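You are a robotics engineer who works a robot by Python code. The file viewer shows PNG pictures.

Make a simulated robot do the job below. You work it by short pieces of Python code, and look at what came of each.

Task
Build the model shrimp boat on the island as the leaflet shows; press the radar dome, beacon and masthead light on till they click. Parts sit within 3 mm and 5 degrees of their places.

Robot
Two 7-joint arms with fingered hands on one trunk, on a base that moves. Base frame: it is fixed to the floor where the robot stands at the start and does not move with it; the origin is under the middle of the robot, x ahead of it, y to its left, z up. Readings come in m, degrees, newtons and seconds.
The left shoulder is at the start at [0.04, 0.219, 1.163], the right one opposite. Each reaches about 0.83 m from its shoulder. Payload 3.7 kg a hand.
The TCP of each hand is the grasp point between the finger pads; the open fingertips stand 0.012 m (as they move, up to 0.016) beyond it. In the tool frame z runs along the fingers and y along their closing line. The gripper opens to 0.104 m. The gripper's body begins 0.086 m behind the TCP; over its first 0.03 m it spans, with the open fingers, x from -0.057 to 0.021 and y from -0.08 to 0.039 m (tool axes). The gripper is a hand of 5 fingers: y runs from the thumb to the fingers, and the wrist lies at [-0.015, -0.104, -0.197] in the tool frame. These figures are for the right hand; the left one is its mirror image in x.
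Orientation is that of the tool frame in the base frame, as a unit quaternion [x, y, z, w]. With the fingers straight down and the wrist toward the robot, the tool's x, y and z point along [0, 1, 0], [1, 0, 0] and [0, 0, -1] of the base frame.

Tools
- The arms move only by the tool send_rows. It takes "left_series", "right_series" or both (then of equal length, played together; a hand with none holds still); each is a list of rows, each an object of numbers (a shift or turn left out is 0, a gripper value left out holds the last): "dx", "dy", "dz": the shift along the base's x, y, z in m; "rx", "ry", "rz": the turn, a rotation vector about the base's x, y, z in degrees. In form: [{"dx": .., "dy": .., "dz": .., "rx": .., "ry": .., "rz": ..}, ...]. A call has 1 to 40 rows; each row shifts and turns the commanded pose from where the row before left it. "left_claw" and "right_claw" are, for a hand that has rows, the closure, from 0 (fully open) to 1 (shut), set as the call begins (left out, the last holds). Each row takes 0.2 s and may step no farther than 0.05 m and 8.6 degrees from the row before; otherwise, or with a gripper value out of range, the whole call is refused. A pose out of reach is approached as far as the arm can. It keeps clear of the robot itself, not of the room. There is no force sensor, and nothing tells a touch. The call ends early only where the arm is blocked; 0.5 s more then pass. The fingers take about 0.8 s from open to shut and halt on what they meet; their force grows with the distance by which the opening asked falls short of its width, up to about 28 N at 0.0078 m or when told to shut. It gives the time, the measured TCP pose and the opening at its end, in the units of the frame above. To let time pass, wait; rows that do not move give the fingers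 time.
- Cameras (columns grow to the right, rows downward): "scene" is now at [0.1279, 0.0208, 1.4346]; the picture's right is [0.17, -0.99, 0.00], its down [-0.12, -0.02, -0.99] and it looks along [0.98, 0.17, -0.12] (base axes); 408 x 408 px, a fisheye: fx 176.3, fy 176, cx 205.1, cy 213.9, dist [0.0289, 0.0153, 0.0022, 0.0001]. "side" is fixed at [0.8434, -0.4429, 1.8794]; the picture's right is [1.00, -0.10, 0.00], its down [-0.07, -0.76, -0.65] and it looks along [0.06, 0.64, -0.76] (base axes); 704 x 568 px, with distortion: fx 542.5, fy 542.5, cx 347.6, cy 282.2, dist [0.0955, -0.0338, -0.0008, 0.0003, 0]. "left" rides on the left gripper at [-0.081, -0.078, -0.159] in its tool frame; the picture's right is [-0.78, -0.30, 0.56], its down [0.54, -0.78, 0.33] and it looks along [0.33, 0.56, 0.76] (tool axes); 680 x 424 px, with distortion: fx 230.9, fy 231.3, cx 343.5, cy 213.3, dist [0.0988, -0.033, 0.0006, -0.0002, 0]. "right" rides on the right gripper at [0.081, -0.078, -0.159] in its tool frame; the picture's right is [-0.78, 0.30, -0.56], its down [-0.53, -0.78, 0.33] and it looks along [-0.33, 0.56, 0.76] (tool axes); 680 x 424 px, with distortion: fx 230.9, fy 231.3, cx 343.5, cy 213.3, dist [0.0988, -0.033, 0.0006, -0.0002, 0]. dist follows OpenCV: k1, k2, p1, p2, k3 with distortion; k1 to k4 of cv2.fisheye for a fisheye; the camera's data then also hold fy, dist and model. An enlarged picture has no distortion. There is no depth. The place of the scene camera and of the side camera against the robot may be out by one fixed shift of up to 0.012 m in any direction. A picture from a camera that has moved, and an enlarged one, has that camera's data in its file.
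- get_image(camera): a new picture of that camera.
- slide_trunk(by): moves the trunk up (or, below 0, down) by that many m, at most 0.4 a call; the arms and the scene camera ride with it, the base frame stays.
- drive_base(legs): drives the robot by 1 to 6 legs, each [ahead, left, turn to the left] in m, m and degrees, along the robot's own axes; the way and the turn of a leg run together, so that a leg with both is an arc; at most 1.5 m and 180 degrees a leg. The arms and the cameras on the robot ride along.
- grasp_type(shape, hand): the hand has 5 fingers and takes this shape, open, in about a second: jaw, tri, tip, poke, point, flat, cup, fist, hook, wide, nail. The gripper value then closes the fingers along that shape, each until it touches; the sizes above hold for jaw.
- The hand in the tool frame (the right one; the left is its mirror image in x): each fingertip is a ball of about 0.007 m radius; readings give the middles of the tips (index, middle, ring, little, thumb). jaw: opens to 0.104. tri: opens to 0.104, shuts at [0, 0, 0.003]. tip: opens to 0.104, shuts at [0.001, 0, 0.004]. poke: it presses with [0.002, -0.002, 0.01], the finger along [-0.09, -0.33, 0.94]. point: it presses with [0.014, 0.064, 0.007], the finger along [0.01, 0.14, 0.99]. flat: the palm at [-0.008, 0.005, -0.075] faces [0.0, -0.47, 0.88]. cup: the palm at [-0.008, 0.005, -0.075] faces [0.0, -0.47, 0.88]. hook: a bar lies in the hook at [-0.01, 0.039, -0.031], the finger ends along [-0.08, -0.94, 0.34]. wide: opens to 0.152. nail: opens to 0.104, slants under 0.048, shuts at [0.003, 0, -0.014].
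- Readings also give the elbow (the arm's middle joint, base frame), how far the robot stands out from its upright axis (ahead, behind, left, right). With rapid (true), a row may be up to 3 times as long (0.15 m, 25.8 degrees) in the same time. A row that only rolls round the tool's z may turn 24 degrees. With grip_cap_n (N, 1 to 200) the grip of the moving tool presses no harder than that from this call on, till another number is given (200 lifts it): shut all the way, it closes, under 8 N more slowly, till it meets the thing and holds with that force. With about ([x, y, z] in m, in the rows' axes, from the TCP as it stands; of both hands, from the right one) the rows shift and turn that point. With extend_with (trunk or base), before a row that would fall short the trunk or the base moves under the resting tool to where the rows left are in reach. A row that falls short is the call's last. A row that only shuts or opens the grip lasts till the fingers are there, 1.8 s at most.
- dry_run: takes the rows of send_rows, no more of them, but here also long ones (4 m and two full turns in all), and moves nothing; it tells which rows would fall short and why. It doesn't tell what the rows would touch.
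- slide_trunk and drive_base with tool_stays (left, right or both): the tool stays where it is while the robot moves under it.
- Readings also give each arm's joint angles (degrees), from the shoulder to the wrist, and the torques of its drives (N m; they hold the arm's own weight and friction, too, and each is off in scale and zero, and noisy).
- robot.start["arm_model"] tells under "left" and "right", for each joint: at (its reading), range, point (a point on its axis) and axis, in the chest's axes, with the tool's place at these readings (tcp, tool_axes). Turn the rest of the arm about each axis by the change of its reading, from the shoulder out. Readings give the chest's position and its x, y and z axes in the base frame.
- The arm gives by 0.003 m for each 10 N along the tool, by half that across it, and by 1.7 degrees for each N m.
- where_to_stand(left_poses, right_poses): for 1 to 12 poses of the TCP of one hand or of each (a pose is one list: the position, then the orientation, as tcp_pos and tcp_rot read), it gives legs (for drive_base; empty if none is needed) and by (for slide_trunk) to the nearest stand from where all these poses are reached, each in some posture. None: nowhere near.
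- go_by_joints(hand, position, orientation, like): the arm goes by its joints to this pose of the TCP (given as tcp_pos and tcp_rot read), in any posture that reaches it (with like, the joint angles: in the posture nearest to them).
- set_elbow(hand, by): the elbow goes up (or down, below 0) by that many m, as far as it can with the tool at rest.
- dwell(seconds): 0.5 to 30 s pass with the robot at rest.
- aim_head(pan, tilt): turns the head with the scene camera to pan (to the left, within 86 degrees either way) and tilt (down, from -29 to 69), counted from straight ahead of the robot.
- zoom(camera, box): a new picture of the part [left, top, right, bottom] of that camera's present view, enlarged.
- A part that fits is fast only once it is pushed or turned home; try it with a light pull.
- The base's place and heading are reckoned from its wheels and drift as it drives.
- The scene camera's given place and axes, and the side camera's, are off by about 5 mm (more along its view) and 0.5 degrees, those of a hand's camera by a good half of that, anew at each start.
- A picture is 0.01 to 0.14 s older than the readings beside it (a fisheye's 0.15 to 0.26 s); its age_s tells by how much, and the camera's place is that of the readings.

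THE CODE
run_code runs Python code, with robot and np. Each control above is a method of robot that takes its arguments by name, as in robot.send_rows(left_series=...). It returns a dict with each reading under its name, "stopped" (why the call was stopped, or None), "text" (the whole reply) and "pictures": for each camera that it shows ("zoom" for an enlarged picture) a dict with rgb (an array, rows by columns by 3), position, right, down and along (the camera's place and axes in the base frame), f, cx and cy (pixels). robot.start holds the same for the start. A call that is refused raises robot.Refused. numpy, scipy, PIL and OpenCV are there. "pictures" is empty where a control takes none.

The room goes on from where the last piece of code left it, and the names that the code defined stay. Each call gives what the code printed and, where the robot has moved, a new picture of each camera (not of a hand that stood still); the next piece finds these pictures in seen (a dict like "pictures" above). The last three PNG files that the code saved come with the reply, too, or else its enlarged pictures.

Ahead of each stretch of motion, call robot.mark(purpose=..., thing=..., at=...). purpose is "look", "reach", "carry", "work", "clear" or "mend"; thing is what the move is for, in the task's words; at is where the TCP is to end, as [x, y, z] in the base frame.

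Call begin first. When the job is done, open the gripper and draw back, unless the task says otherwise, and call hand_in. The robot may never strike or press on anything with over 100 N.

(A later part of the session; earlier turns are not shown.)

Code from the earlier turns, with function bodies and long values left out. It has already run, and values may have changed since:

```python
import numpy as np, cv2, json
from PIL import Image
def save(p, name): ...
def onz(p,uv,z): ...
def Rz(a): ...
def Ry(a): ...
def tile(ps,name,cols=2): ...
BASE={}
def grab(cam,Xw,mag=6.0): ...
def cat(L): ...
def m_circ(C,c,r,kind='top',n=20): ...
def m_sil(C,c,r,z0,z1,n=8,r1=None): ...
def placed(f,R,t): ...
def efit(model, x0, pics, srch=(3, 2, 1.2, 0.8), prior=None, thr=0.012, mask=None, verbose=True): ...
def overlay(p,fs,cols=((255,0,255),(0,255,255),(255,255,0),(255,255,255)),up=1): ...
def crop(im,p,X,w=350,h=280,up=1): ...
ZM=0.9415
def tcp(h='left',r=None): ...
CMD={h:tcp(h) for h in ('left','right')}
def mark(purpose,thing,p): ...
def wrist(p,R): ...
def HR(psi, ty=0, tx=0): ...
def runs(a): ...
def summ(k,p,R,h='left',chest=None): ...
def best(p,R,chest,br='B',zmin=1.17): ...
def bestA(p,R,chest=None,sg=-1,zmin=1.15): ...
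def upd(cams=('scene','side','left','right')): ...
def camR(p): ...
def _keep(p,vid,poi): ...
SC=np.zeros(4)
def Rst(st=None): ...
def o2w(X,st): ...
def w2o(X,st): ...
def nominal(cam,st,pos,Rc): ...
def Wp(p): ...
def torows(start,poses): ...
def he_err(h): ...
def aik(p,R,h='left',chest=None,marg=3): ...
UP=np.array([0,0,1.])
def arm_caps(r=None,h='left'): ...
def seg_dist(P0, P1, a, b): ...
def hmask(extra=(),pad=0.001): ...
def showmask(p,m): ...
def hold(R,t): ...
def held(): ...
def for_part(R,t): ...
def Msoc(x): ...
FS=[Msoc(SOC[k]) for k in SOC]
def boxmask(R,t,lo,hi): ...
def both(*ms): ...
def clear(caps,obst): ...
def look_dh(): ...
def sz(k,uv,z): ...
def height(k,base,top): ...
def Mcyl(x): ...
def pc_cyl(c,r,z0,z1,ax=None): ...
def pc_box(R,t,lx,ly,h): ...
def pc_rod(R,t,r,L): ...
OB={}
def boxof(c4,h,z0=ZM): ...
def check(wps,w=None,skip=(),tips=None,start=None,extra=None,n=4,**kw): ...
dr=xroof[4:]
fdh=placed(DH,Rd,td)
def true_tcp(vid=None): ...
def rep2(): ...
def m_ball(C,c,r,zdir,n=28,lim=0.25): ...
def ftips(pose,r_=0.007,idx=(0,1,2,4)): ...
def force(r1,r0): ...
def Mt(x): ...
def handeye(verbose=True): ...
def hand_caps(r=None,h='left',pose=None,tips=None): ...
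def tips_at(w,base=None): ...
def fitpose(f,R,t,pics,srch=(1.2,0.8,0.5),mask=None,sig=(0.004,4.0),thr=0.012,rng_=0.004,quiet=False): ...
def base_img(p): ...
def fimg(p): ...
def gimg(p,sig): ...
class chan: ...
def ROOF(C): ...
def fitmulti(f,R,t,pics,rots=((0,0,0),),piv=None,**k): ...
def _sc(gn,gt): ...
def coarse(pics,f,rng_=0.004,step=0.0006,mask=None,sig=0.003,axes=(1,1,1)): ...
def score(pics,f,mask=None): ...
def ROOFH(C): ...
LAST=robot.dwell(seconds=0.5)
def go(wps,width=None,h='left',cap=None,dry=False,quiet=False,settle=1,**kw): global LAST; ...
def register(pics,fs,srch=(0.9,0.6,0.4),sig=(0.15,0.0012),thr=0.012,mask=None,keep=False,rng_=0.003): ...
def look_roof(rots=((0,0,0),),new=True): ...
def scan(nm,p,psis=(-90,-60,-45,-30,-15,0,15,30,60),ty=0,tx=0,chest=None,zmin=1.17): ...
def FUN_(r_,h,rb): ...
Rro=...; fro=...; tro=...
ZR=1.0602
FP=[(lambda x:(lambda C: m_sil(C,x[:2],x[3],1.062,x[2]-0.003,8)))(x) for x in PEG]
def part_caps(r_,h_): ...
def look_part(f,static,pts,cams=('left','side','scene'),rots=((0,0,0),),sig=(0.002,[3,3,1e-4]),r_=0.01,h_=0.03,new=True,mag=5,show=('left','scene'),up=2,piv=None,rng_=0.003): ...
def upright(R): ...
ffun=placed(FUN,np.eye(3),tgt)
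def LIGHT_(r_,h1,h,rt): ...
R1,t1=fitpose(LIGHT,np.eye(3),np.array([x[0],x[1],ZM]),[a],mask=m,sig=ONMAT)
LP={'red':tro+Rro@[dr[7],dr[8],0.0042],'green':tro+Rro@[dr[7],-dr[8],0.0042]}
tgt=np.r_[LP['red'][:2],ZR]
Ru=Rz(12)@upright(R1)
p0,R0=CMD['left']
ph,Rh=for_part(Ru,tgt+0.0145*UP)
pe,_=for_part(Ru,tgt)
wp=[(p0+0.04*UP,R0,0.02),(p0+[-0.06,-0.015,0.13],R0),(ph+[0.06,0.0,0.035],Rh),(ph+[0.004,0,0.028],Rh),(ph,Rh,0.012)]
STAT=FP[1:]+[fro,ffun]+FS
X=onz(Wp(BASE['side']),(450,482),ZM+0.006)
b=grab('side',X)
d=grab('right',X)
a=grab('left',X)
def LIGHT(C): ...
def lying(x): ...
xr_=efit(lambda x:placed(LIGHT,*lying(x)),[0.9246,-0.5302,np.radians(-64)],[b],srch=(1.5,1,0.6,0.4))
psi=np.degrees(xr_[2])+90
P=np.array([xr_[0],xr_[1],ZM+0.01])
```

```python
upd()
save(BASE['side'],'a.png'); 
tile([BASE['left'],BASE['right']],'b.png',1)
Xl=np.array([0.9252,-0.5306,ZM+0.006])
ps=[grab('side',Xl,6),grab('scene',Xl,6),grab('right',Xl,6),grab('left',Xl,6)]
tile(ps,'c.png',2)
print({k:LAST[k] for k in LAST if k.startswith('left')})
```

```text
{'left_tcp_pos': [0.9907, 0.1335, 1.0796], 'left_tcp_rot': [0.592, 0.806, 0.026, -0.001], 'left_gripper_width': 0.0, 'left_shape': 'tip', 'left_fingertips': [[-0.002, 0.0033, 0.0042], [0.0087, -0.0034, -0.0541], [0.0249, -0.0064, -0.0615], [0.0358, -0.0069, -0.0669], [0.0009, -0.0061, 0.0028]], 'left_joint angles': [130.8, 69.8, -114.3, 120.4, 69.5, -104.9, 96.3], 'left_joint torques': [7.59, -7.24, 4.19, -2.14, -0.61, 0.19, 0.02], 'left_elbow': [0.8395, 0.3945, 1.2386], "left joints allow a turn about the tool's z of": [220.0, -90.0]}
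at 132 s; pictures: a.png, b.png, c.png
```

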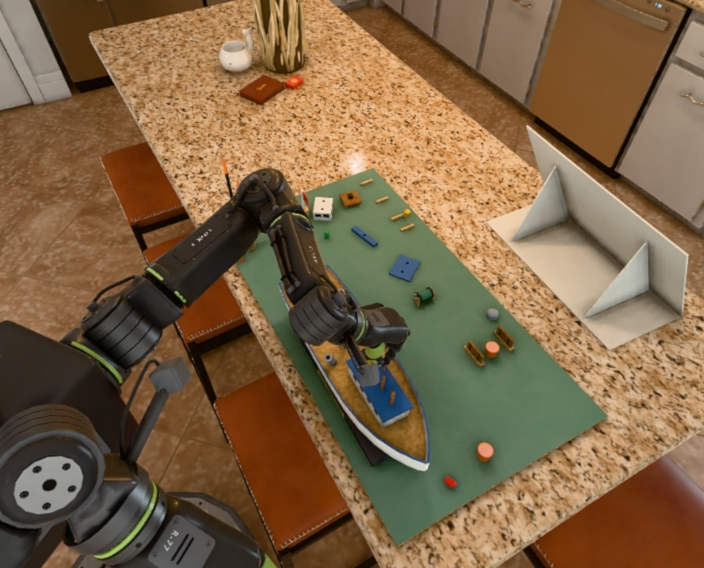

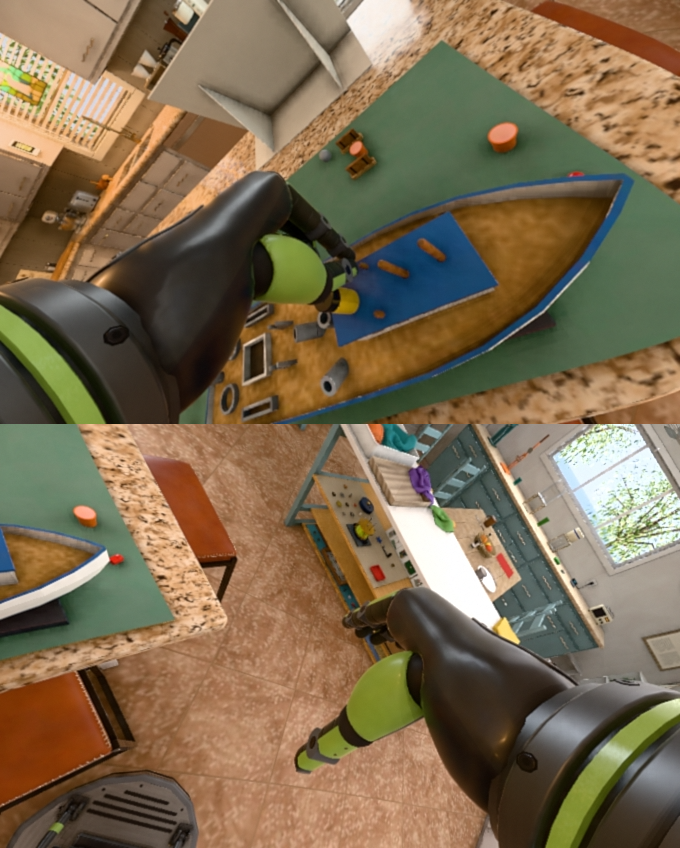

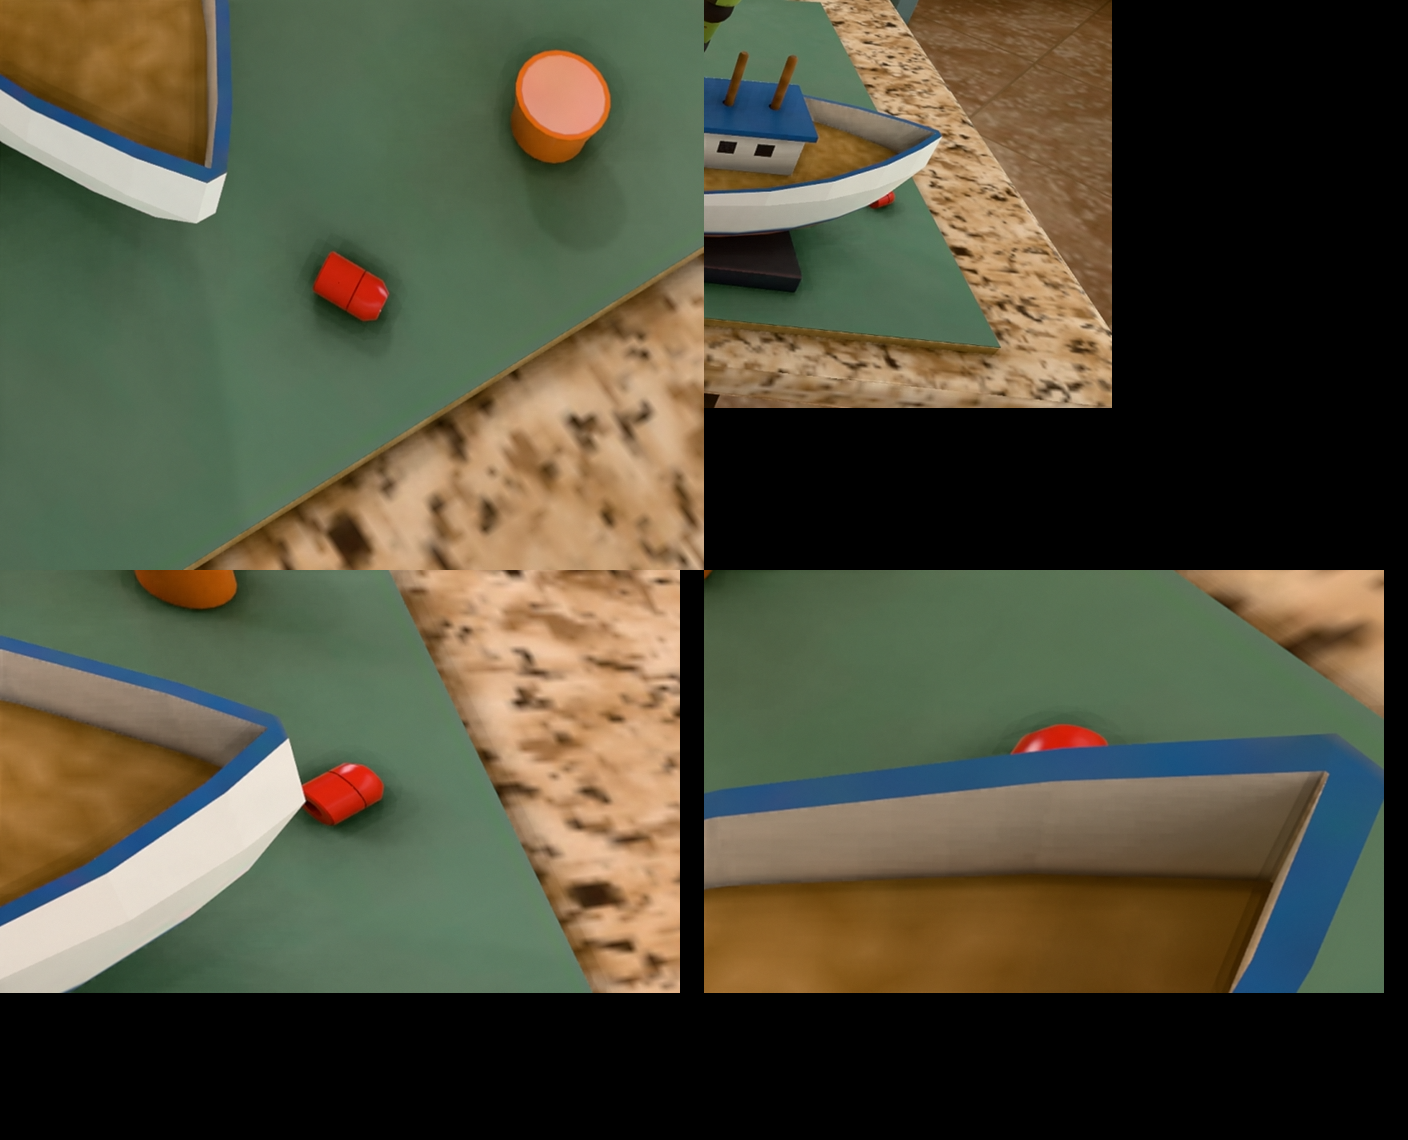

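```python
Rl,tl=lying(xr_); cL=tl+Rl[:,2]*0.010
print(cL)
for ty in (18,20,22,24,26,28):
    for psi in (22,28.5,35):
        R=HR(psi,ty); b=bestA(cL+0.004*UP,R); print(ty,psi,None if b is None else (round(b[0]),round(b[3]),np.round(b[1]).astype(int).tolist()),end=' | ')
    print()
Rg=HR(28.5,20)
hov=cL+np.array([0,0,0.028])
p0=CMD['left'][0]
wps=[(p0+[0.004,0,0.03],None,0.02),(np.array([0.935,-0.47,1.125]),HR(22,10)),(hov+[0.008,-0.008,0.06],HR(28,18)),(hov,Rg,0.025)]
check(wps,w=0.03,n=6); go(wps,dry=True)
check([(cL+0.004*UP,Rg)],w=0.03,start=(hov,Rg),n=5)
print(OB['rim'][np.argsort(OB['rim'][:,1])[:3]])
```

```text
[ 0.9256 -0.5312  0.9473]
18 22 (-54, 19, [102, 17, -128, 51, 88, -95, 99]) | 18 28.5 (-54, 16, [100, 15, -128, 45, 90, -99, 100]) | 18 35 (-51, 14, [98, 12, -130, 37, 95, -101, 101]) | 
20 22 (-54, 18, [100, 16, -128, 48, 88, -97, 96]) | 20 28.5 (-51, 16, [99, 13, -130, 40, 93, -99, 97]) | 20 35 (-48, 13, [97, 9, -133, 31, 98, -102, 96]) | 
22 22 (-54, 16, [99, 14, -128, 44, 88, -99, 93]) | 22 28.5 (-51, 14, [97, 11, -130, 36, 93, -101, 93]) | 22 35 (-45, 11, [95, 6, -136, 24, 100, -103, 91]) | 
24 22 (-51, 16, [99, 12, -130, 40, 91, -99, 90]) | 24 28.5 (-48, 13, [96, 8, -133, 30, 95, -102, 89]) | 24 35 None | 
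26 22 (-51, 15, [97, 10, -130, 35, 90, -100, 86]) | 26 28.5 (-48, 12, [93, 6, -133, 22, 94, -103, 84]) | 26 35 None | 
28 22 (-48, 14, [95, 8, -133, 30, 93, -101, 82]) | 28 28.5 None | 28 35 None | 
  clearances mm (pose/33,capsule): [('funnel', 6, 0, 12), ('peg2', 10, 4, 12), ('peg3', 16, 7, 12), ('peg1', 17, 0, 12), ('lp_green', 19, 0, 12), ('lp_red', 21, 0, 12)]
12 every row is in reach
  clearances mm (pose/3,capsule): [('basA', 15, 2, 0), ('deck', 30, 0, 9), ('rim', 30, 2, 16), ('roof', 69, 0, 8), ('dh', 70, 0, 8)]
[[ 0.8793 -0.504   1.0149]
 [ 0.8753 -0.504   1.0349]
 [ 0.8783 -0.504   1.0549]]
at 132 s; pictures: scene, side
```

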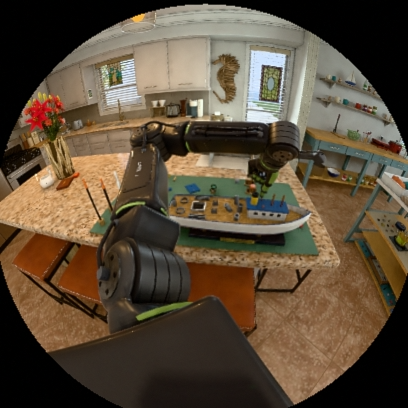

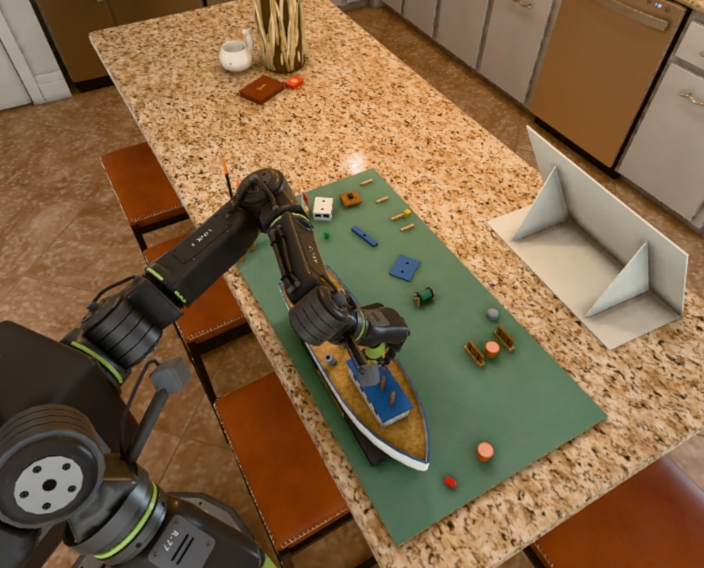

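```python
mark('mend','red light',cL+0.004*UP)
go(wps,width=0.028,cap=3,settle=2)
print(np.round(LAST['left_fingertips'],4).tolist())
upd()
ps=[grab('left',cL,4),grab('side',cL,6),grab('scene',cL,6),grab('right',cL,6)]
tipw=lambda: [tcp()[0]+tcp()[1]@np.array(LAST['left_fingertips'][i])*(1+SC[0]) for i in (0,4)]
def m_ball(X,r=0.0065):
    def g(C):
        d=C-X; d/=np.linalg.norm(d); u=np.cross(d,UP); u/=np.linalg.norm(u); v=np.cross(d,u); a=np.linspace(0,2*np.pi,24,endpoint=False)[:,None]
        return X+r*(np.cos(a)*u+np.sin(a)*v),-np.sin(a)*u+np.cos(a)*v,np.ones(24,bool)
    return g
print(tipw())
tile([overlay(p,[placed(LIGHT,Rl,tl)]+[m_ball(X) for X in tipw()]) for p in ps],'a.png',2)
```

```text
t 135.4 stopped None | tcp [ 0.9264 -0.5303  0.9743] err mm [ 0.8  0.9 -1. ] deg [0.   0.02 0.03] | w 0.0289 | q [100, 16, -121, 43, 85, -104, 96] elbow [ 0.769 -0.353  1.212] chest z 1.1611
[[-0.0003, 0.0211, 0.0038], [0.0088, -0.0037, -0.0469], [0.0248, -0.0065, -0.0553], [0.0368, -0.008, -0.0618], [0.0003, -0.0217, 0.0032]]
[array([ 0.9442, -0.5196,  0.9707]), array([ 0.907 , -0.5393,  0.9714])]
at 135 s; pictures: scene, left, side, a.png
```

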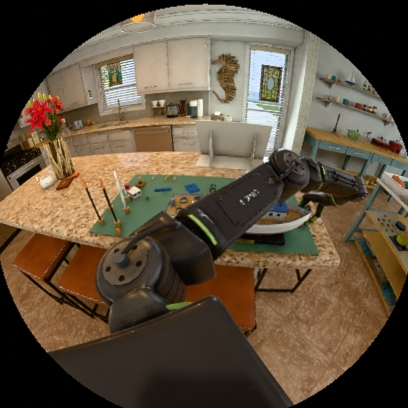

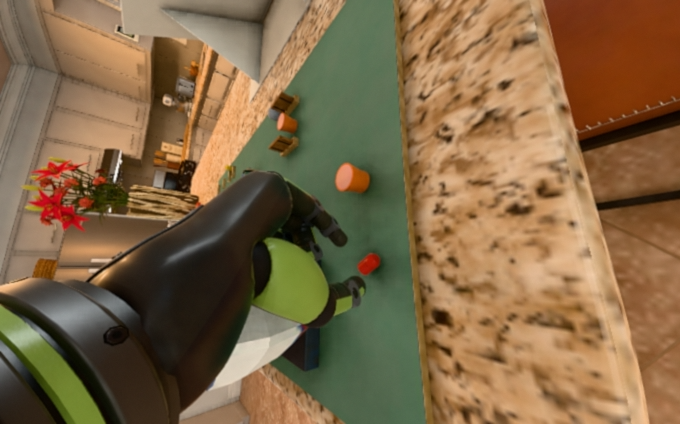

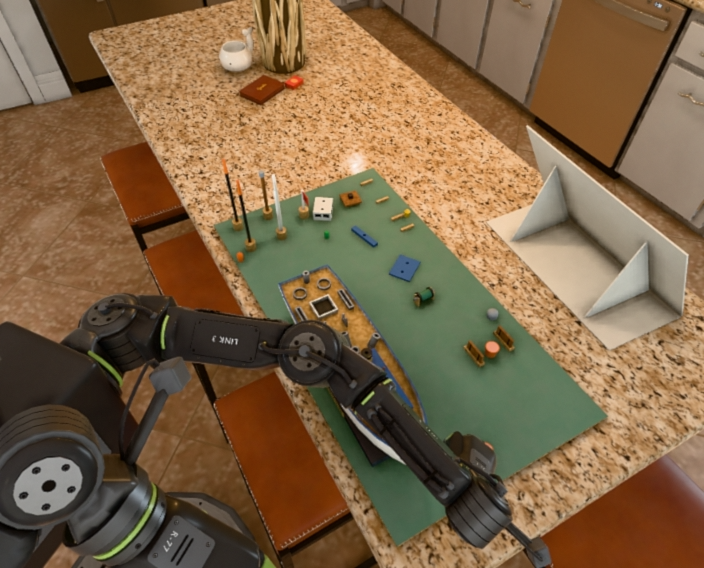

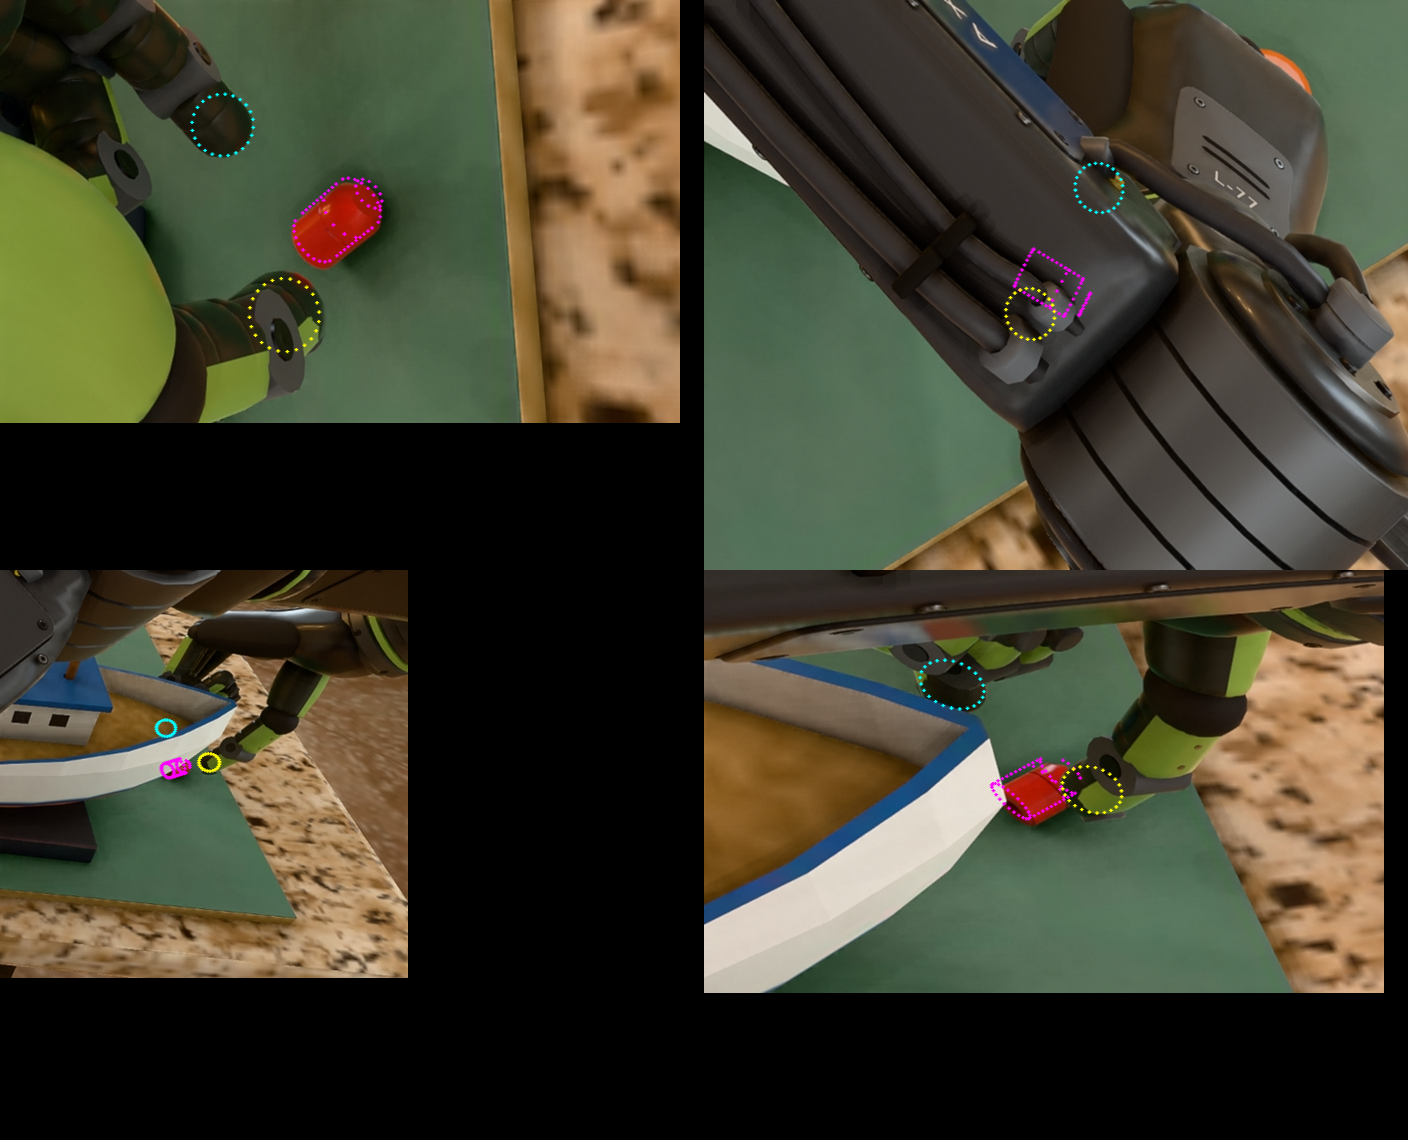

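```python
pl=grab('left',cL,6)
M=lambda x: placed(LIGHT,*lying(x))
m=hmask()
x2=efit(M,xr_,[pl],srch=(2,1.2,0.8,0.5),prior=[0.003,0.003,0.05],mask=m); print(x2,np.degrees(x2[2]))
R2,t2=lying(x2); c2=t2+R2[:,2]*0.0098
print('pinch point (reading frame)',c2, 'reading-cmd',tcp()[0]-CMD['left'][0])
Image.fromarray(overlay(pl,[M(x2)]+[m_ball(X) for X in tipw()],up=2)).save('a.png')
Rg=HR(np.degrees(x2[2])+90+3,20,3)
ti=np.array([-0.0013,0.0118,0.0041]); th=np.array([0.0006,-0.013,0.003])
print(Rg@(ti-th), (Rg@(ti-th))@R2[:,2], bestA(c2+0.004*UP,Rg)[3])
```

```text
fit: [('left', 37, 46, 0.13)]
[ 0.9236 -0.5303 -1.1111] -63.661181750401724
pinch point (reading frame) [ 0.9238 -0.5308  0.9473] reading-cmd [ 0.0008  0.0009 -0.001 ]
[ 0.0224  0.0109 -0.0004] 0.00010649843116038011 14.202197300298385
at 135 s; pictures: a.png
```

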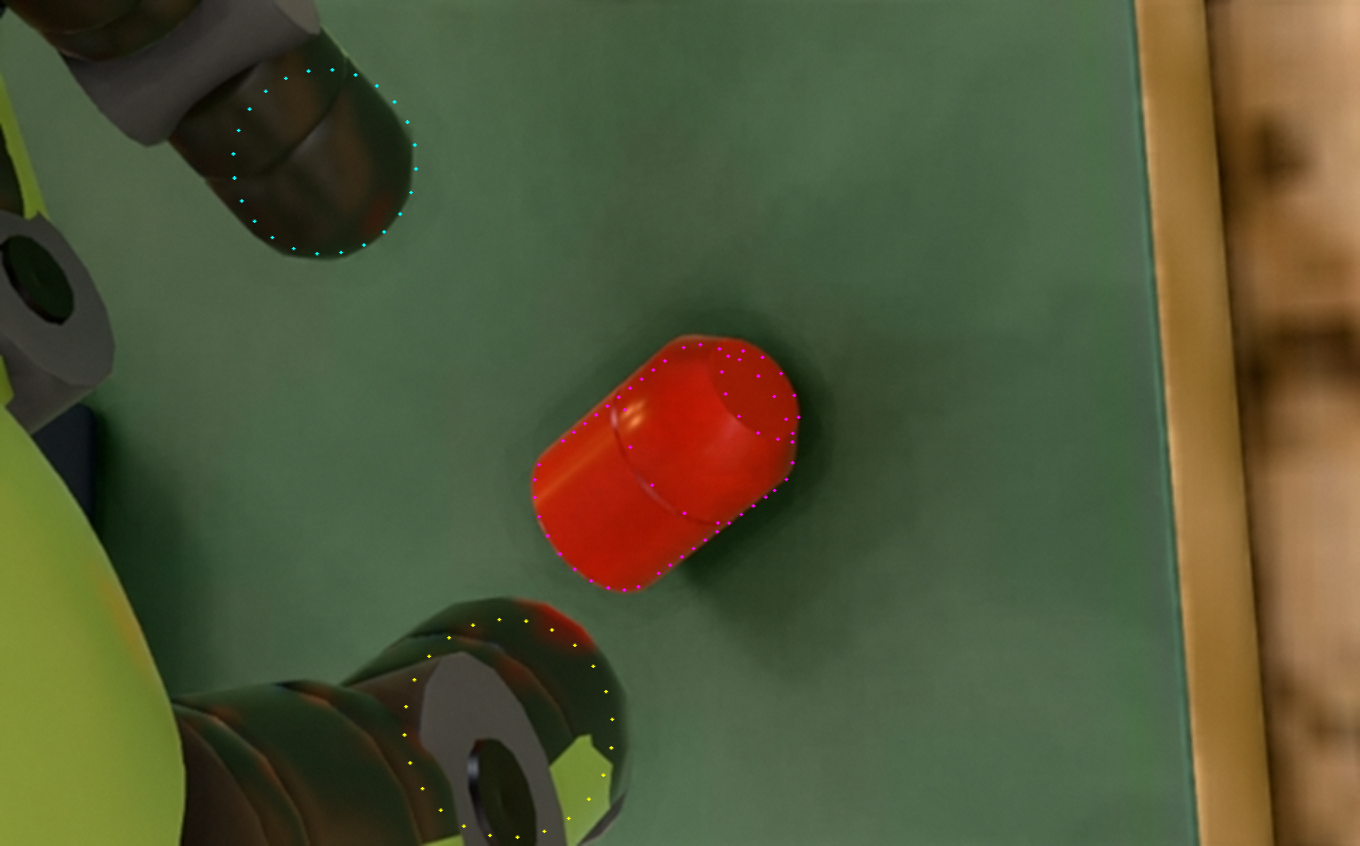

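```python
Rg=HR(np.degrees(x2[2])+90+3,20,1.5)
mid=(ti+th)/2*(1+SC[0])
off=tcp()[0]-CMD['left'][0]
pg=np.array([c2[0],c2[1],ZM+0.007-0.001])-Rg@mid-off
print(pg)
r_h=LAST
mark('mend','red light',pg)
go([(pg+[0,0,0.008],Rg,0.012),(pg,Rg,0.004)],width=0.018,settle=2)
print(np.round(LAST['left_fingertips'],4).tolist(),tipw()); force(LAST,r_h)
upd(('left','right','scene'))
ps=[grab('left',c2,6),grab('right',c2,6)]
tile([overlay(p,[M(x2)]+[m_ball(X) for X in tipw()]) for p in ps]+ps,'a.png',2)
```

```text
[ 0.9239 -0.5321  0.9519]
t 137.2 stopped None | tcp [ 0.9246 -0.5326  0.9535] err mm [ 0.8 -0.5  1.6] deg [-0.03  0.13 -0.06] | w 0.0177 | q [97, 14, -121, 41, 84, -104, 98] elbow [ 0.765 -0.358  1.195] chest z 1.1612
[[-0.0005, 0.0162, 0.0042], [0.0074, -0.0035, -0.0479], [0.0245, -0.0059, -0.0559], [0.0359, -0.0075, -0.0621], [0.0002, -0.0163, 0.003]] [array([ 0.9381, -0.5239,  0.9499]), array([ 0.9101, -0.5394,  0.9504])]
  dtorque [-1.65  0.44 -0.45  1.34  0.56  0.08 -0.02] force on hand ~ [ 1.5 -1.8  2.6]
at 137 s; pictures: scene, left, side, a.png
```

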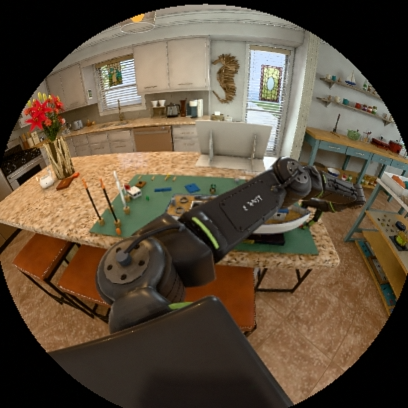

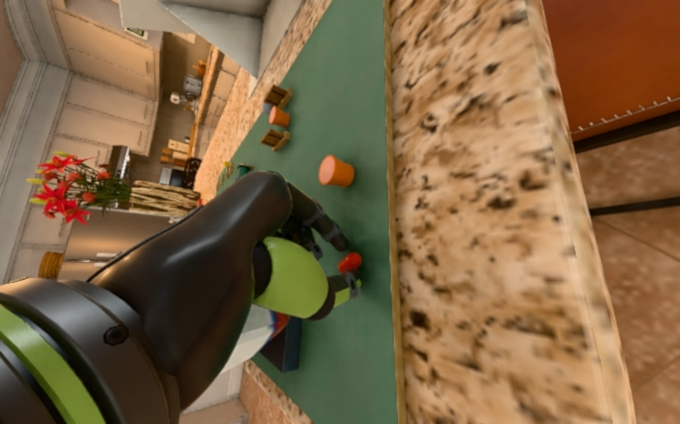

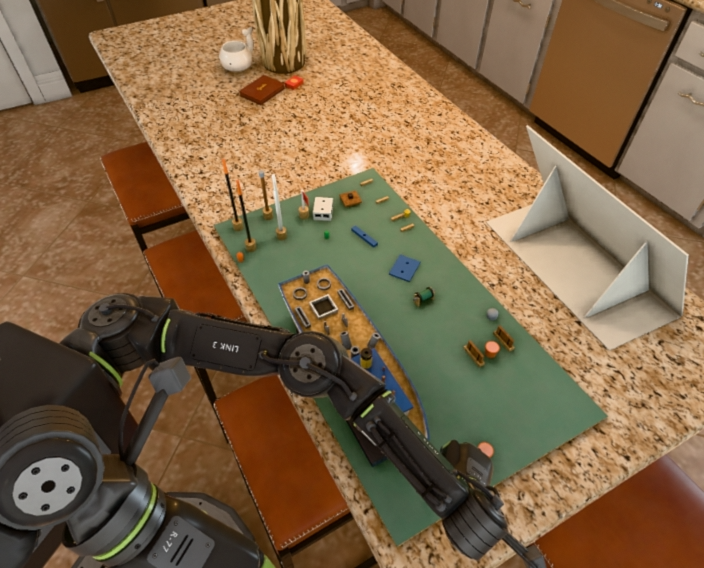

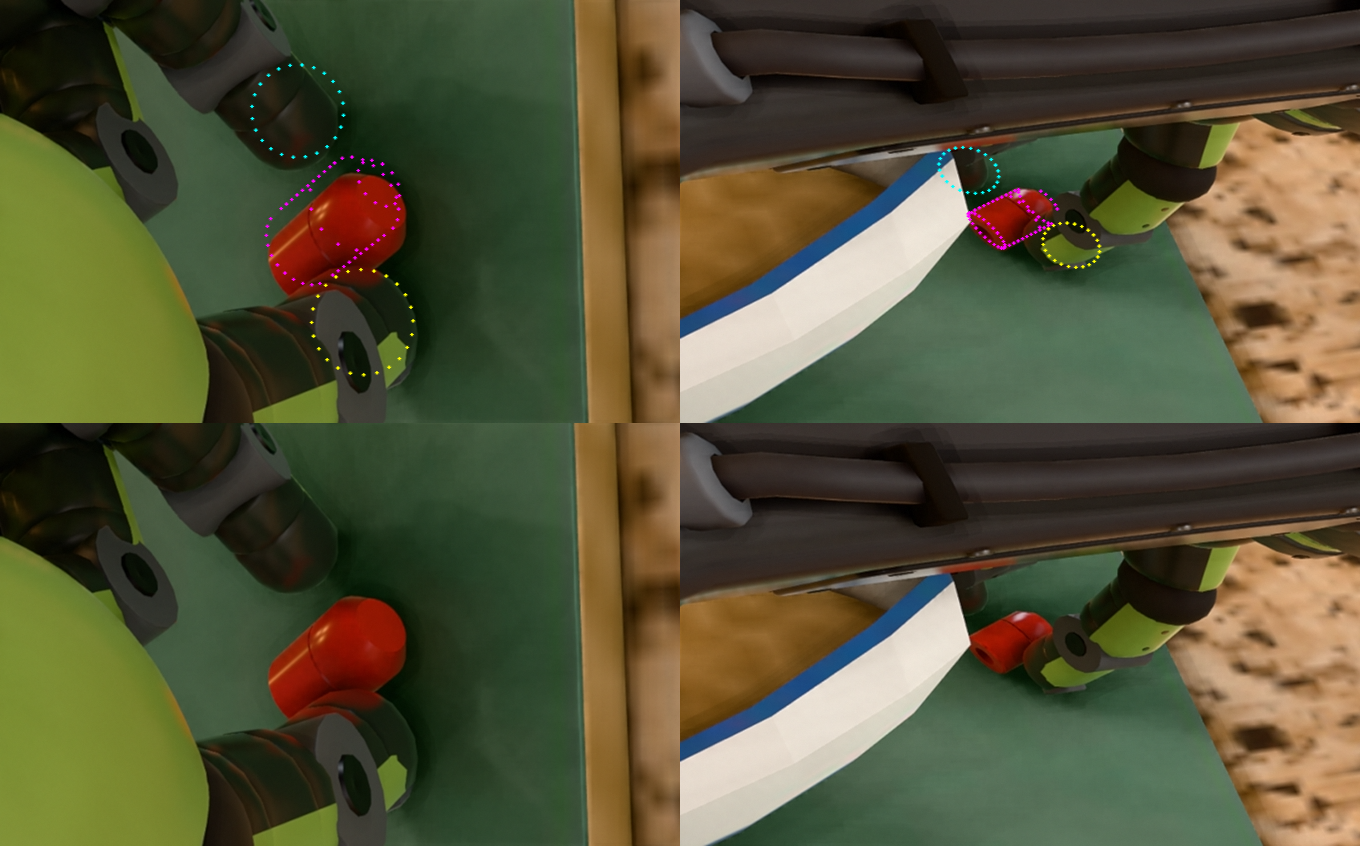

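```python
r_a=LAST; box=None
pa=robot.zoom(camera='left',box=[295,225,408,296])['pictures']['zoom']
go([(pg-[0,0,0.001],Rg,0.004)],settle=1)
force(LAST,r_a); print(np.round(LAST['left_fingertips'],4).tolist())
pb=robot.zoom(camera='left',box=[295,225,408,296])['pictures']['zoom']
def redc(p):
    im=p['rgb'].astype(float); m=(im[...,0]>2.2*im[...,1]+10)&(im[...,0]>70); ys,xs=np.nonzero(m); return np.round([xs.mean(),ys.mean(),xs.max(),ys.min(),len(xs)],1)
print(redc(pa),redc(pb),pa['f'])
def edge(p):
    im=p['rgb'].astype(float); r=(im[100:300,:,0]-im[100:300,:,1]).mean(0); k=np.argmax(np.diff(r)[520:])+520; w=np.diff(r)[k-3:k+4]; return (w*np.arange(k-3,k+4)).sum()/w.sum()
print(edge(pa),edge(pb))
tile([pa,pb],'a.png',2)
```

```text
t 137.8 stopped None | tcp [ 0.9247 -0.5332  0.9549] err mm [ 0.9 -1.1  4. ] deg [-0.03  0.13 -0.06] | w 0.018 | q [97, 14, -121, 40, 84, -104, 98] elbow [ 0.764 -0.357  1.195] chest z 1.1609
  dtorque [-1.67 -1.    0.3  -0.21  0.19  0.24  0.01] force on hand ~ [0.1 1.7 3.1]
[[-0.0005, 0.0162, 0.0042], [0.0074, -0.0035, -0.0479], [0.0245, -0.0059, -0.0559], [0.0359, -0.0075, -0.0621], [0.0005, -0.0163, 0.0032]]
[  331.5   227.7   397.    168.  10616. ] [  330.2   234.1   395.    174.  10808. ] 1396.7
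572.1667459336061 570.4882695195196
at 138 s; pictures: scene, side, a.png
```

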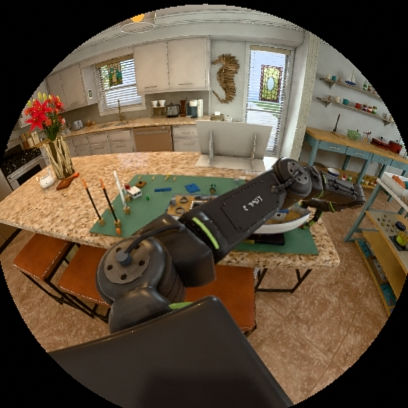

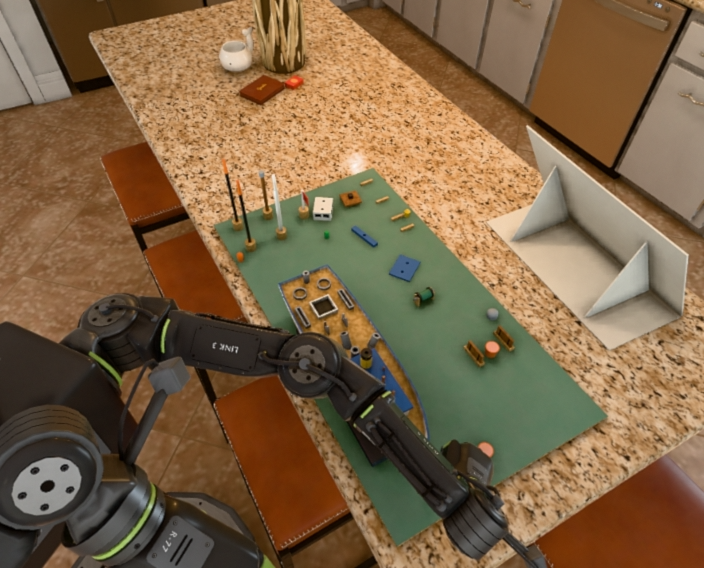

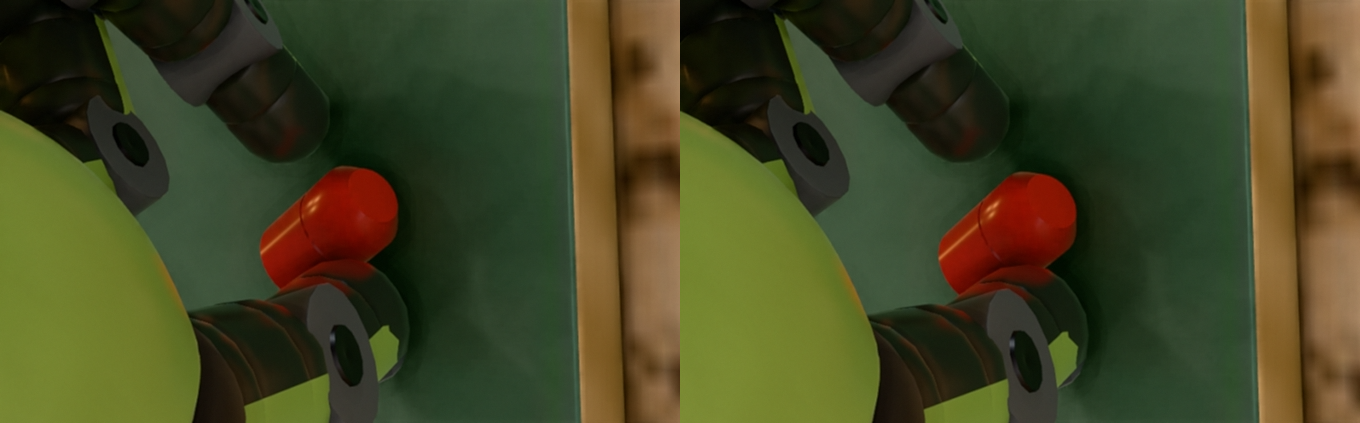

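```python
upd(('left','right','scene'))
pl=grab('left',c2,6); pr=grab('right',c2,6)
print(pl['position'],pl.get('age_s'))
# light as seen by the left camera now (reading frame)
x3=efit(M,x2+[-0.001,-0.002,0],[pl],srch=(2.5,1.2,0.8,0.5),prior=[0.003,0.003,0.05],mask=hmask(pad=-0.002)); print(x3,np.degrees(x3[2]))
print(tipw())
a=crop(overlay(pr,[M(x2)]+[m_ball(X) for X in tipw()],up=4),pr,c2,760,600,4)
b=crop(overlay(pr,[],up=4),pr,c2,760,600,4)
b=np.clip(255*(b/255.)**0.55,0,255)
c=np.clip(255*(overlay(pl,[M(x3)]+[m_ball(X) for X in tipw()])/255.)**0.6,0,255)
tile([a,b,c],'a.png',2)
```

```text
[ 1.1018 -0.1884  1.0619] 0.047
  fit: [('left', 32, 40, 0.15)]
[ 0.922  -0.5315 -1.1251] -64.46625073159647
[array([ 0.9383, -0.5246,  0.9512]), array([ 0.9101, -0.5397,  0.9517])]
at 138 s; pictures: a.png
```

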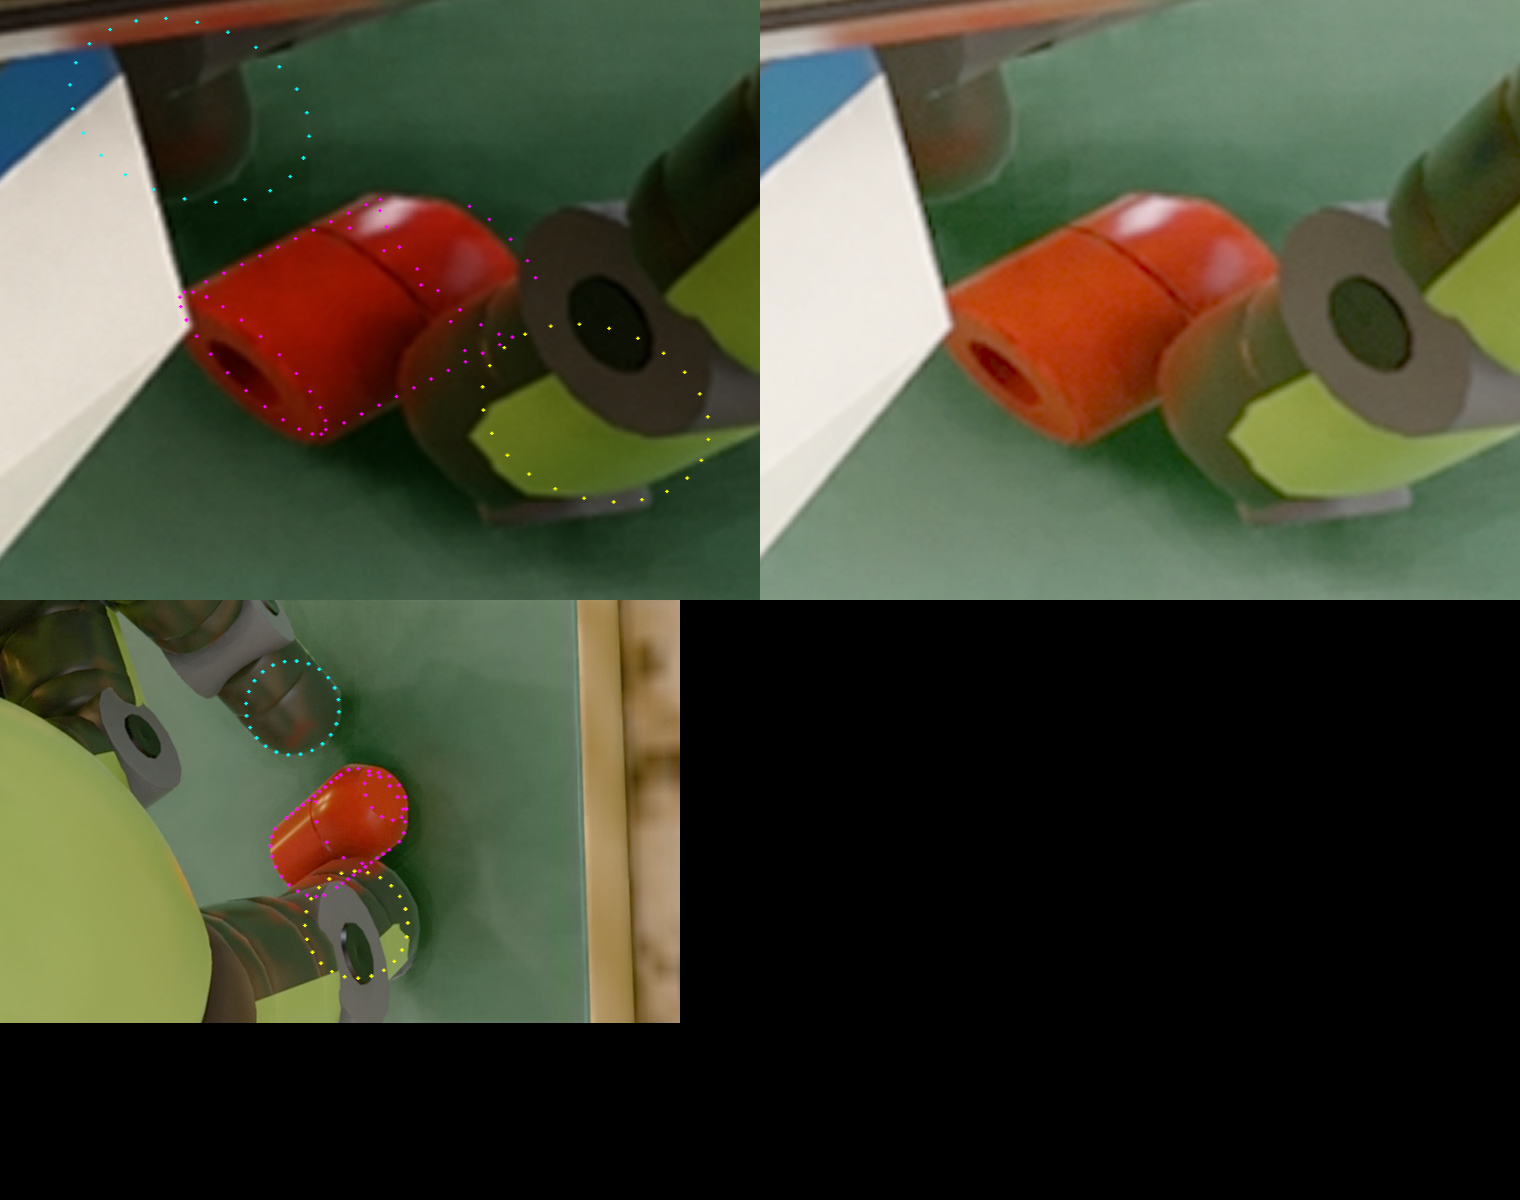

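```python
ax=np.array([np.cos(x2[2]),np.sin(x2[2]),0]); cl=np.array([-ax[1],ax[0],0])
psi0=np.degrees(x2[2])+90+3
Rg2=HR(psi0,21,-1); p_now,R_now=CMD['left']
pg2=p_now+R_now@mid-Rg2@mid+0.0011*UP-0.0025*cl+0.001*ax
print(pg2,bestA(pg2,Rg2)[3])
for P in [(1.03,-0.46),(1.0,-0.45),(1.01,-0.43),(1.04,-0.49)]:
    scan(str(P),np.array([P[0],P[1],ZM+0.013]),psis=(-45,-30,-15,0,15,28),ty=-46)
for P,ps_ in [((1.03,-0.46),0),((1.01,-0.45),0),((1.01,-0.45),-15),((1.03,-0.46),15)]:
    Rs_=HR(ps_,-46,0); check([(np.array([P[0],P[1],ZM+0.0105])-Rs_@mid,Rs_)],w=0.02,start=(np.array([P[0],P[1],ZM+0.02])-Rs_@mid,Rs_))
Rs_=HR(0,-46,0); cs=hand_caps(pose=(np.array([1.03,-0.46,ZM+0.0105])-Rs_@mid,Rs_)); print([round(1000*(min(a[2],b[2])-r_-ZM)) for a,b,r_ in cs])
```

```text
[ 0.9222 -0.5341  0.952 ] 14.561702814351749
(1.03, -0.46) -45:-- -30:19@-72 -15:34@-75 0:31@-75 15:23@-75 28:13@-75
(1.0, -0.45) -45:-- -30:25@-72 -15:28@-75 0:25@-75 15:20@-75 28:10@-75
(1.01, -0.43) -45:-- -30:22@-72 -15:25@-75 0:22@-75 15:22@-75 28:11@-75
(1.04, -0.49) -45:-- -30:12@-69 -15:30@-72 0:34@-75 15:24@-75 28:14@-75
  clearances mm (pose/1,capsule): [('rim', -18, 0, 17), ('roof', -11, 0, 17), ('deck', -8, 0, 17), ('dh', -6, 0, 17)]
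  clearances mm (pose/1,capsule): [('rim', -31, 0, 17), ('roof', -25, 0, 17), ('deck', -21, 0, 17), ('dh', -20, 0, 17)]
  clearances mm (pose/1,capsule): [('rim', -6, 0, 17), ('sock_port', -5, 0, 17), ('deck', 1, 0, 17), ('roof', 14, 0, 17)]
  clearances mm (pose/1,capsule): [('rim', -36, 0, 17), ('lp_red', -35, 0, 17), ('roof', -34, 0, 17), ('funnel', -29, 0, 17)]
[28, 3, 20, 20, 21, 10, 11, 12, 4, 5, 9, 35, 2, 24, 56, 41, 27, 47, 161]
at 138 s; pictures: none, as the robot has not moved
```

```python
ALLP=lambda skip=(): np.vstack([P for k,P in OB.items() if k not in skip])
def capd(P,a,b,r_):
    d=b-a; t=np.clip((P-a)@d/(d@d+1e-12),0,1); return np.linalg.norm(P-a-t[:,None]*d,axis=1).min()-r_
from scipy.spatial import cKDTree
def clear(p,R,w=0.02,tree=None,elb=None):
    cs=hand_caps(pose=(p,R),tips=tips_at(w))
    if elb is not None: cs.append((wrist(p,R),elb,0.05))
    o=[]
    for a,b,r_ in cs:
        k=max(2,int(np.linalg.norm(b-a)/0.008)); o.append(tree.query(a+np.linspace(0,1,k)[:,None]*(b-a))[0].min()-r_)
    return min(o),int(np.argmin(o))
tree=cKDTree(ALLP()); res=[]
for n_ in np.arange(0.98,1.17,0.03):
  for t_ in np.arange(-0.53,-0.39,0.03):
    for ps_ in (-30,-15,0,15):
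      for tx_ in (0,-8):
        R=HR(ps_,-46,tx_); p=np.array([n_,t_,ZM+0.0105])-R@mid
        c0,_=clear(p,R,tree=tree)
        if c0<0.008: continue
        b=bestA(p,R)
        if b is None: continue
        c1,j=clear(p,R,tree=tree,elb=b[2]); res.append((round(1000*c1),j,round(n_,3),round(t_,3),ps_,tx_,round(b[3]),round(b[0]),b[2].round(2).tolist()))
for r in sorted(res,reverse=True)[:25]: print(r)
```

```text
(32, 19, np.float64(1.1), np.float64(-0.53), -30, 0, 4, -39, [0.85, -0.22, 1.16])
(31, 19, np.float64(1.1), np.float64(-0.53), -15, -8, 36, -75, [0.86, -0.17, 1.15])
(31, 16, np.float64(1.07), np.float64(-0.5), -30, -8, 19, -75, [0.86, -0.15, 1.15])
(31, 12, np.float64(1.07), np.float64(-0.53), -30, -8, 15, -72, [0.86, -0.19, 1.15])
(27, 19, np.float64(1.13), np.float64(-0.53), 0, -8, 46, -78, [0.86, -0.17, 1.15])
(27, 19, np.float64(1.07), np.float64(-0.53), -15, -8, 45, -78, [0.86, -0.14, 1.16])
(27, 16, np.float64(1.13), np.float64(-0.5), -15, -8, 21, -72, [0.86, -0.18, 1.15])
(27, 16, np.float64(1.07), np.float64(-0.5), -30, 0, 16, -75, [0.86, -0.13, 1.15])
(26, 19, np.float64(1.07), np.float64(-0.53), -30, 0, 11, -72, [0.86, -0.16, 1.15])
(26, 16, np.float64(1.1), np.float64(-0.5), -15, -8, 41, -78, [0.86, -0.14, 1.15])
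(26, 16, np.float64(1.07), np.float64(-0.5), -15, -8, 51, -81, [0.86, -0.11, 1.15])
(25, 19, np.float64(1.13), np.float64(-0.53), -15, 0, 18, -69, [0.86, -0.19, 1.15])
(24, 19, np.float64(1.16), np.float64(-0.53), 0, 0, 36, -69, [0.85, -0.2, 1.15])
(24, 1, np.float64(1.01), np.float64(-0.47), -30, -8, 40, -81, [0.85, -0.07, 1.15])
(23, 19, np.float64(1.13), np.float64(-0.53), -15, -8, 5, -60, [0.85, -0.23, 1.15])
(23, 16, np.float64(1.1), np.float64(-0.5), -15, 0, 42, -75, [0.86, -0.12, 1.16])
(22, 19, np.float64(1.16), np.float64(-0.53), 0, -8, 28, -66, [0.85, -0.22, 1.15])
(22, 19, np.float64(1.1), np.float64(-0.53), 0, -8, 50, -81, [0.86, -0.15, 1.15])
(22, 17, np.float64(1.13), np.float64(-0.5), -15, 0, 23, -72, [0.86, -0.15, 1.15])
(22, 16, np.float64(1.16), np.float64(-0.5), 0, 0, 39, -72, [0.86, -0.16, 1.15])
(21, 19, np.float64(1.1), np.float64(-0.53), -15, 0, 43, -75, [0.86, -0.15, 1.15])
(20, 16, np.float64(1.16), np.float64(-0.5), 0, -8, 37, -72, [0.86, -0.18, 1.15])
(20, 16, np.float64(1.13), np.float64(-0.5), 0, -8, 46, -78, [0.86, -0.14, 1.15])
(20, 16, np.float64(1.1), np.float64(-0.5), 0, -8, 50, -81, [0.86, -0.12, 1.15])
(19, 19, np.float64(1.13), np.float64(-0.5), 0, 0, 42, -75, [0.86, -0.13, 1.16])
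at 138 s; pictures: none, as the robot has not moved
```

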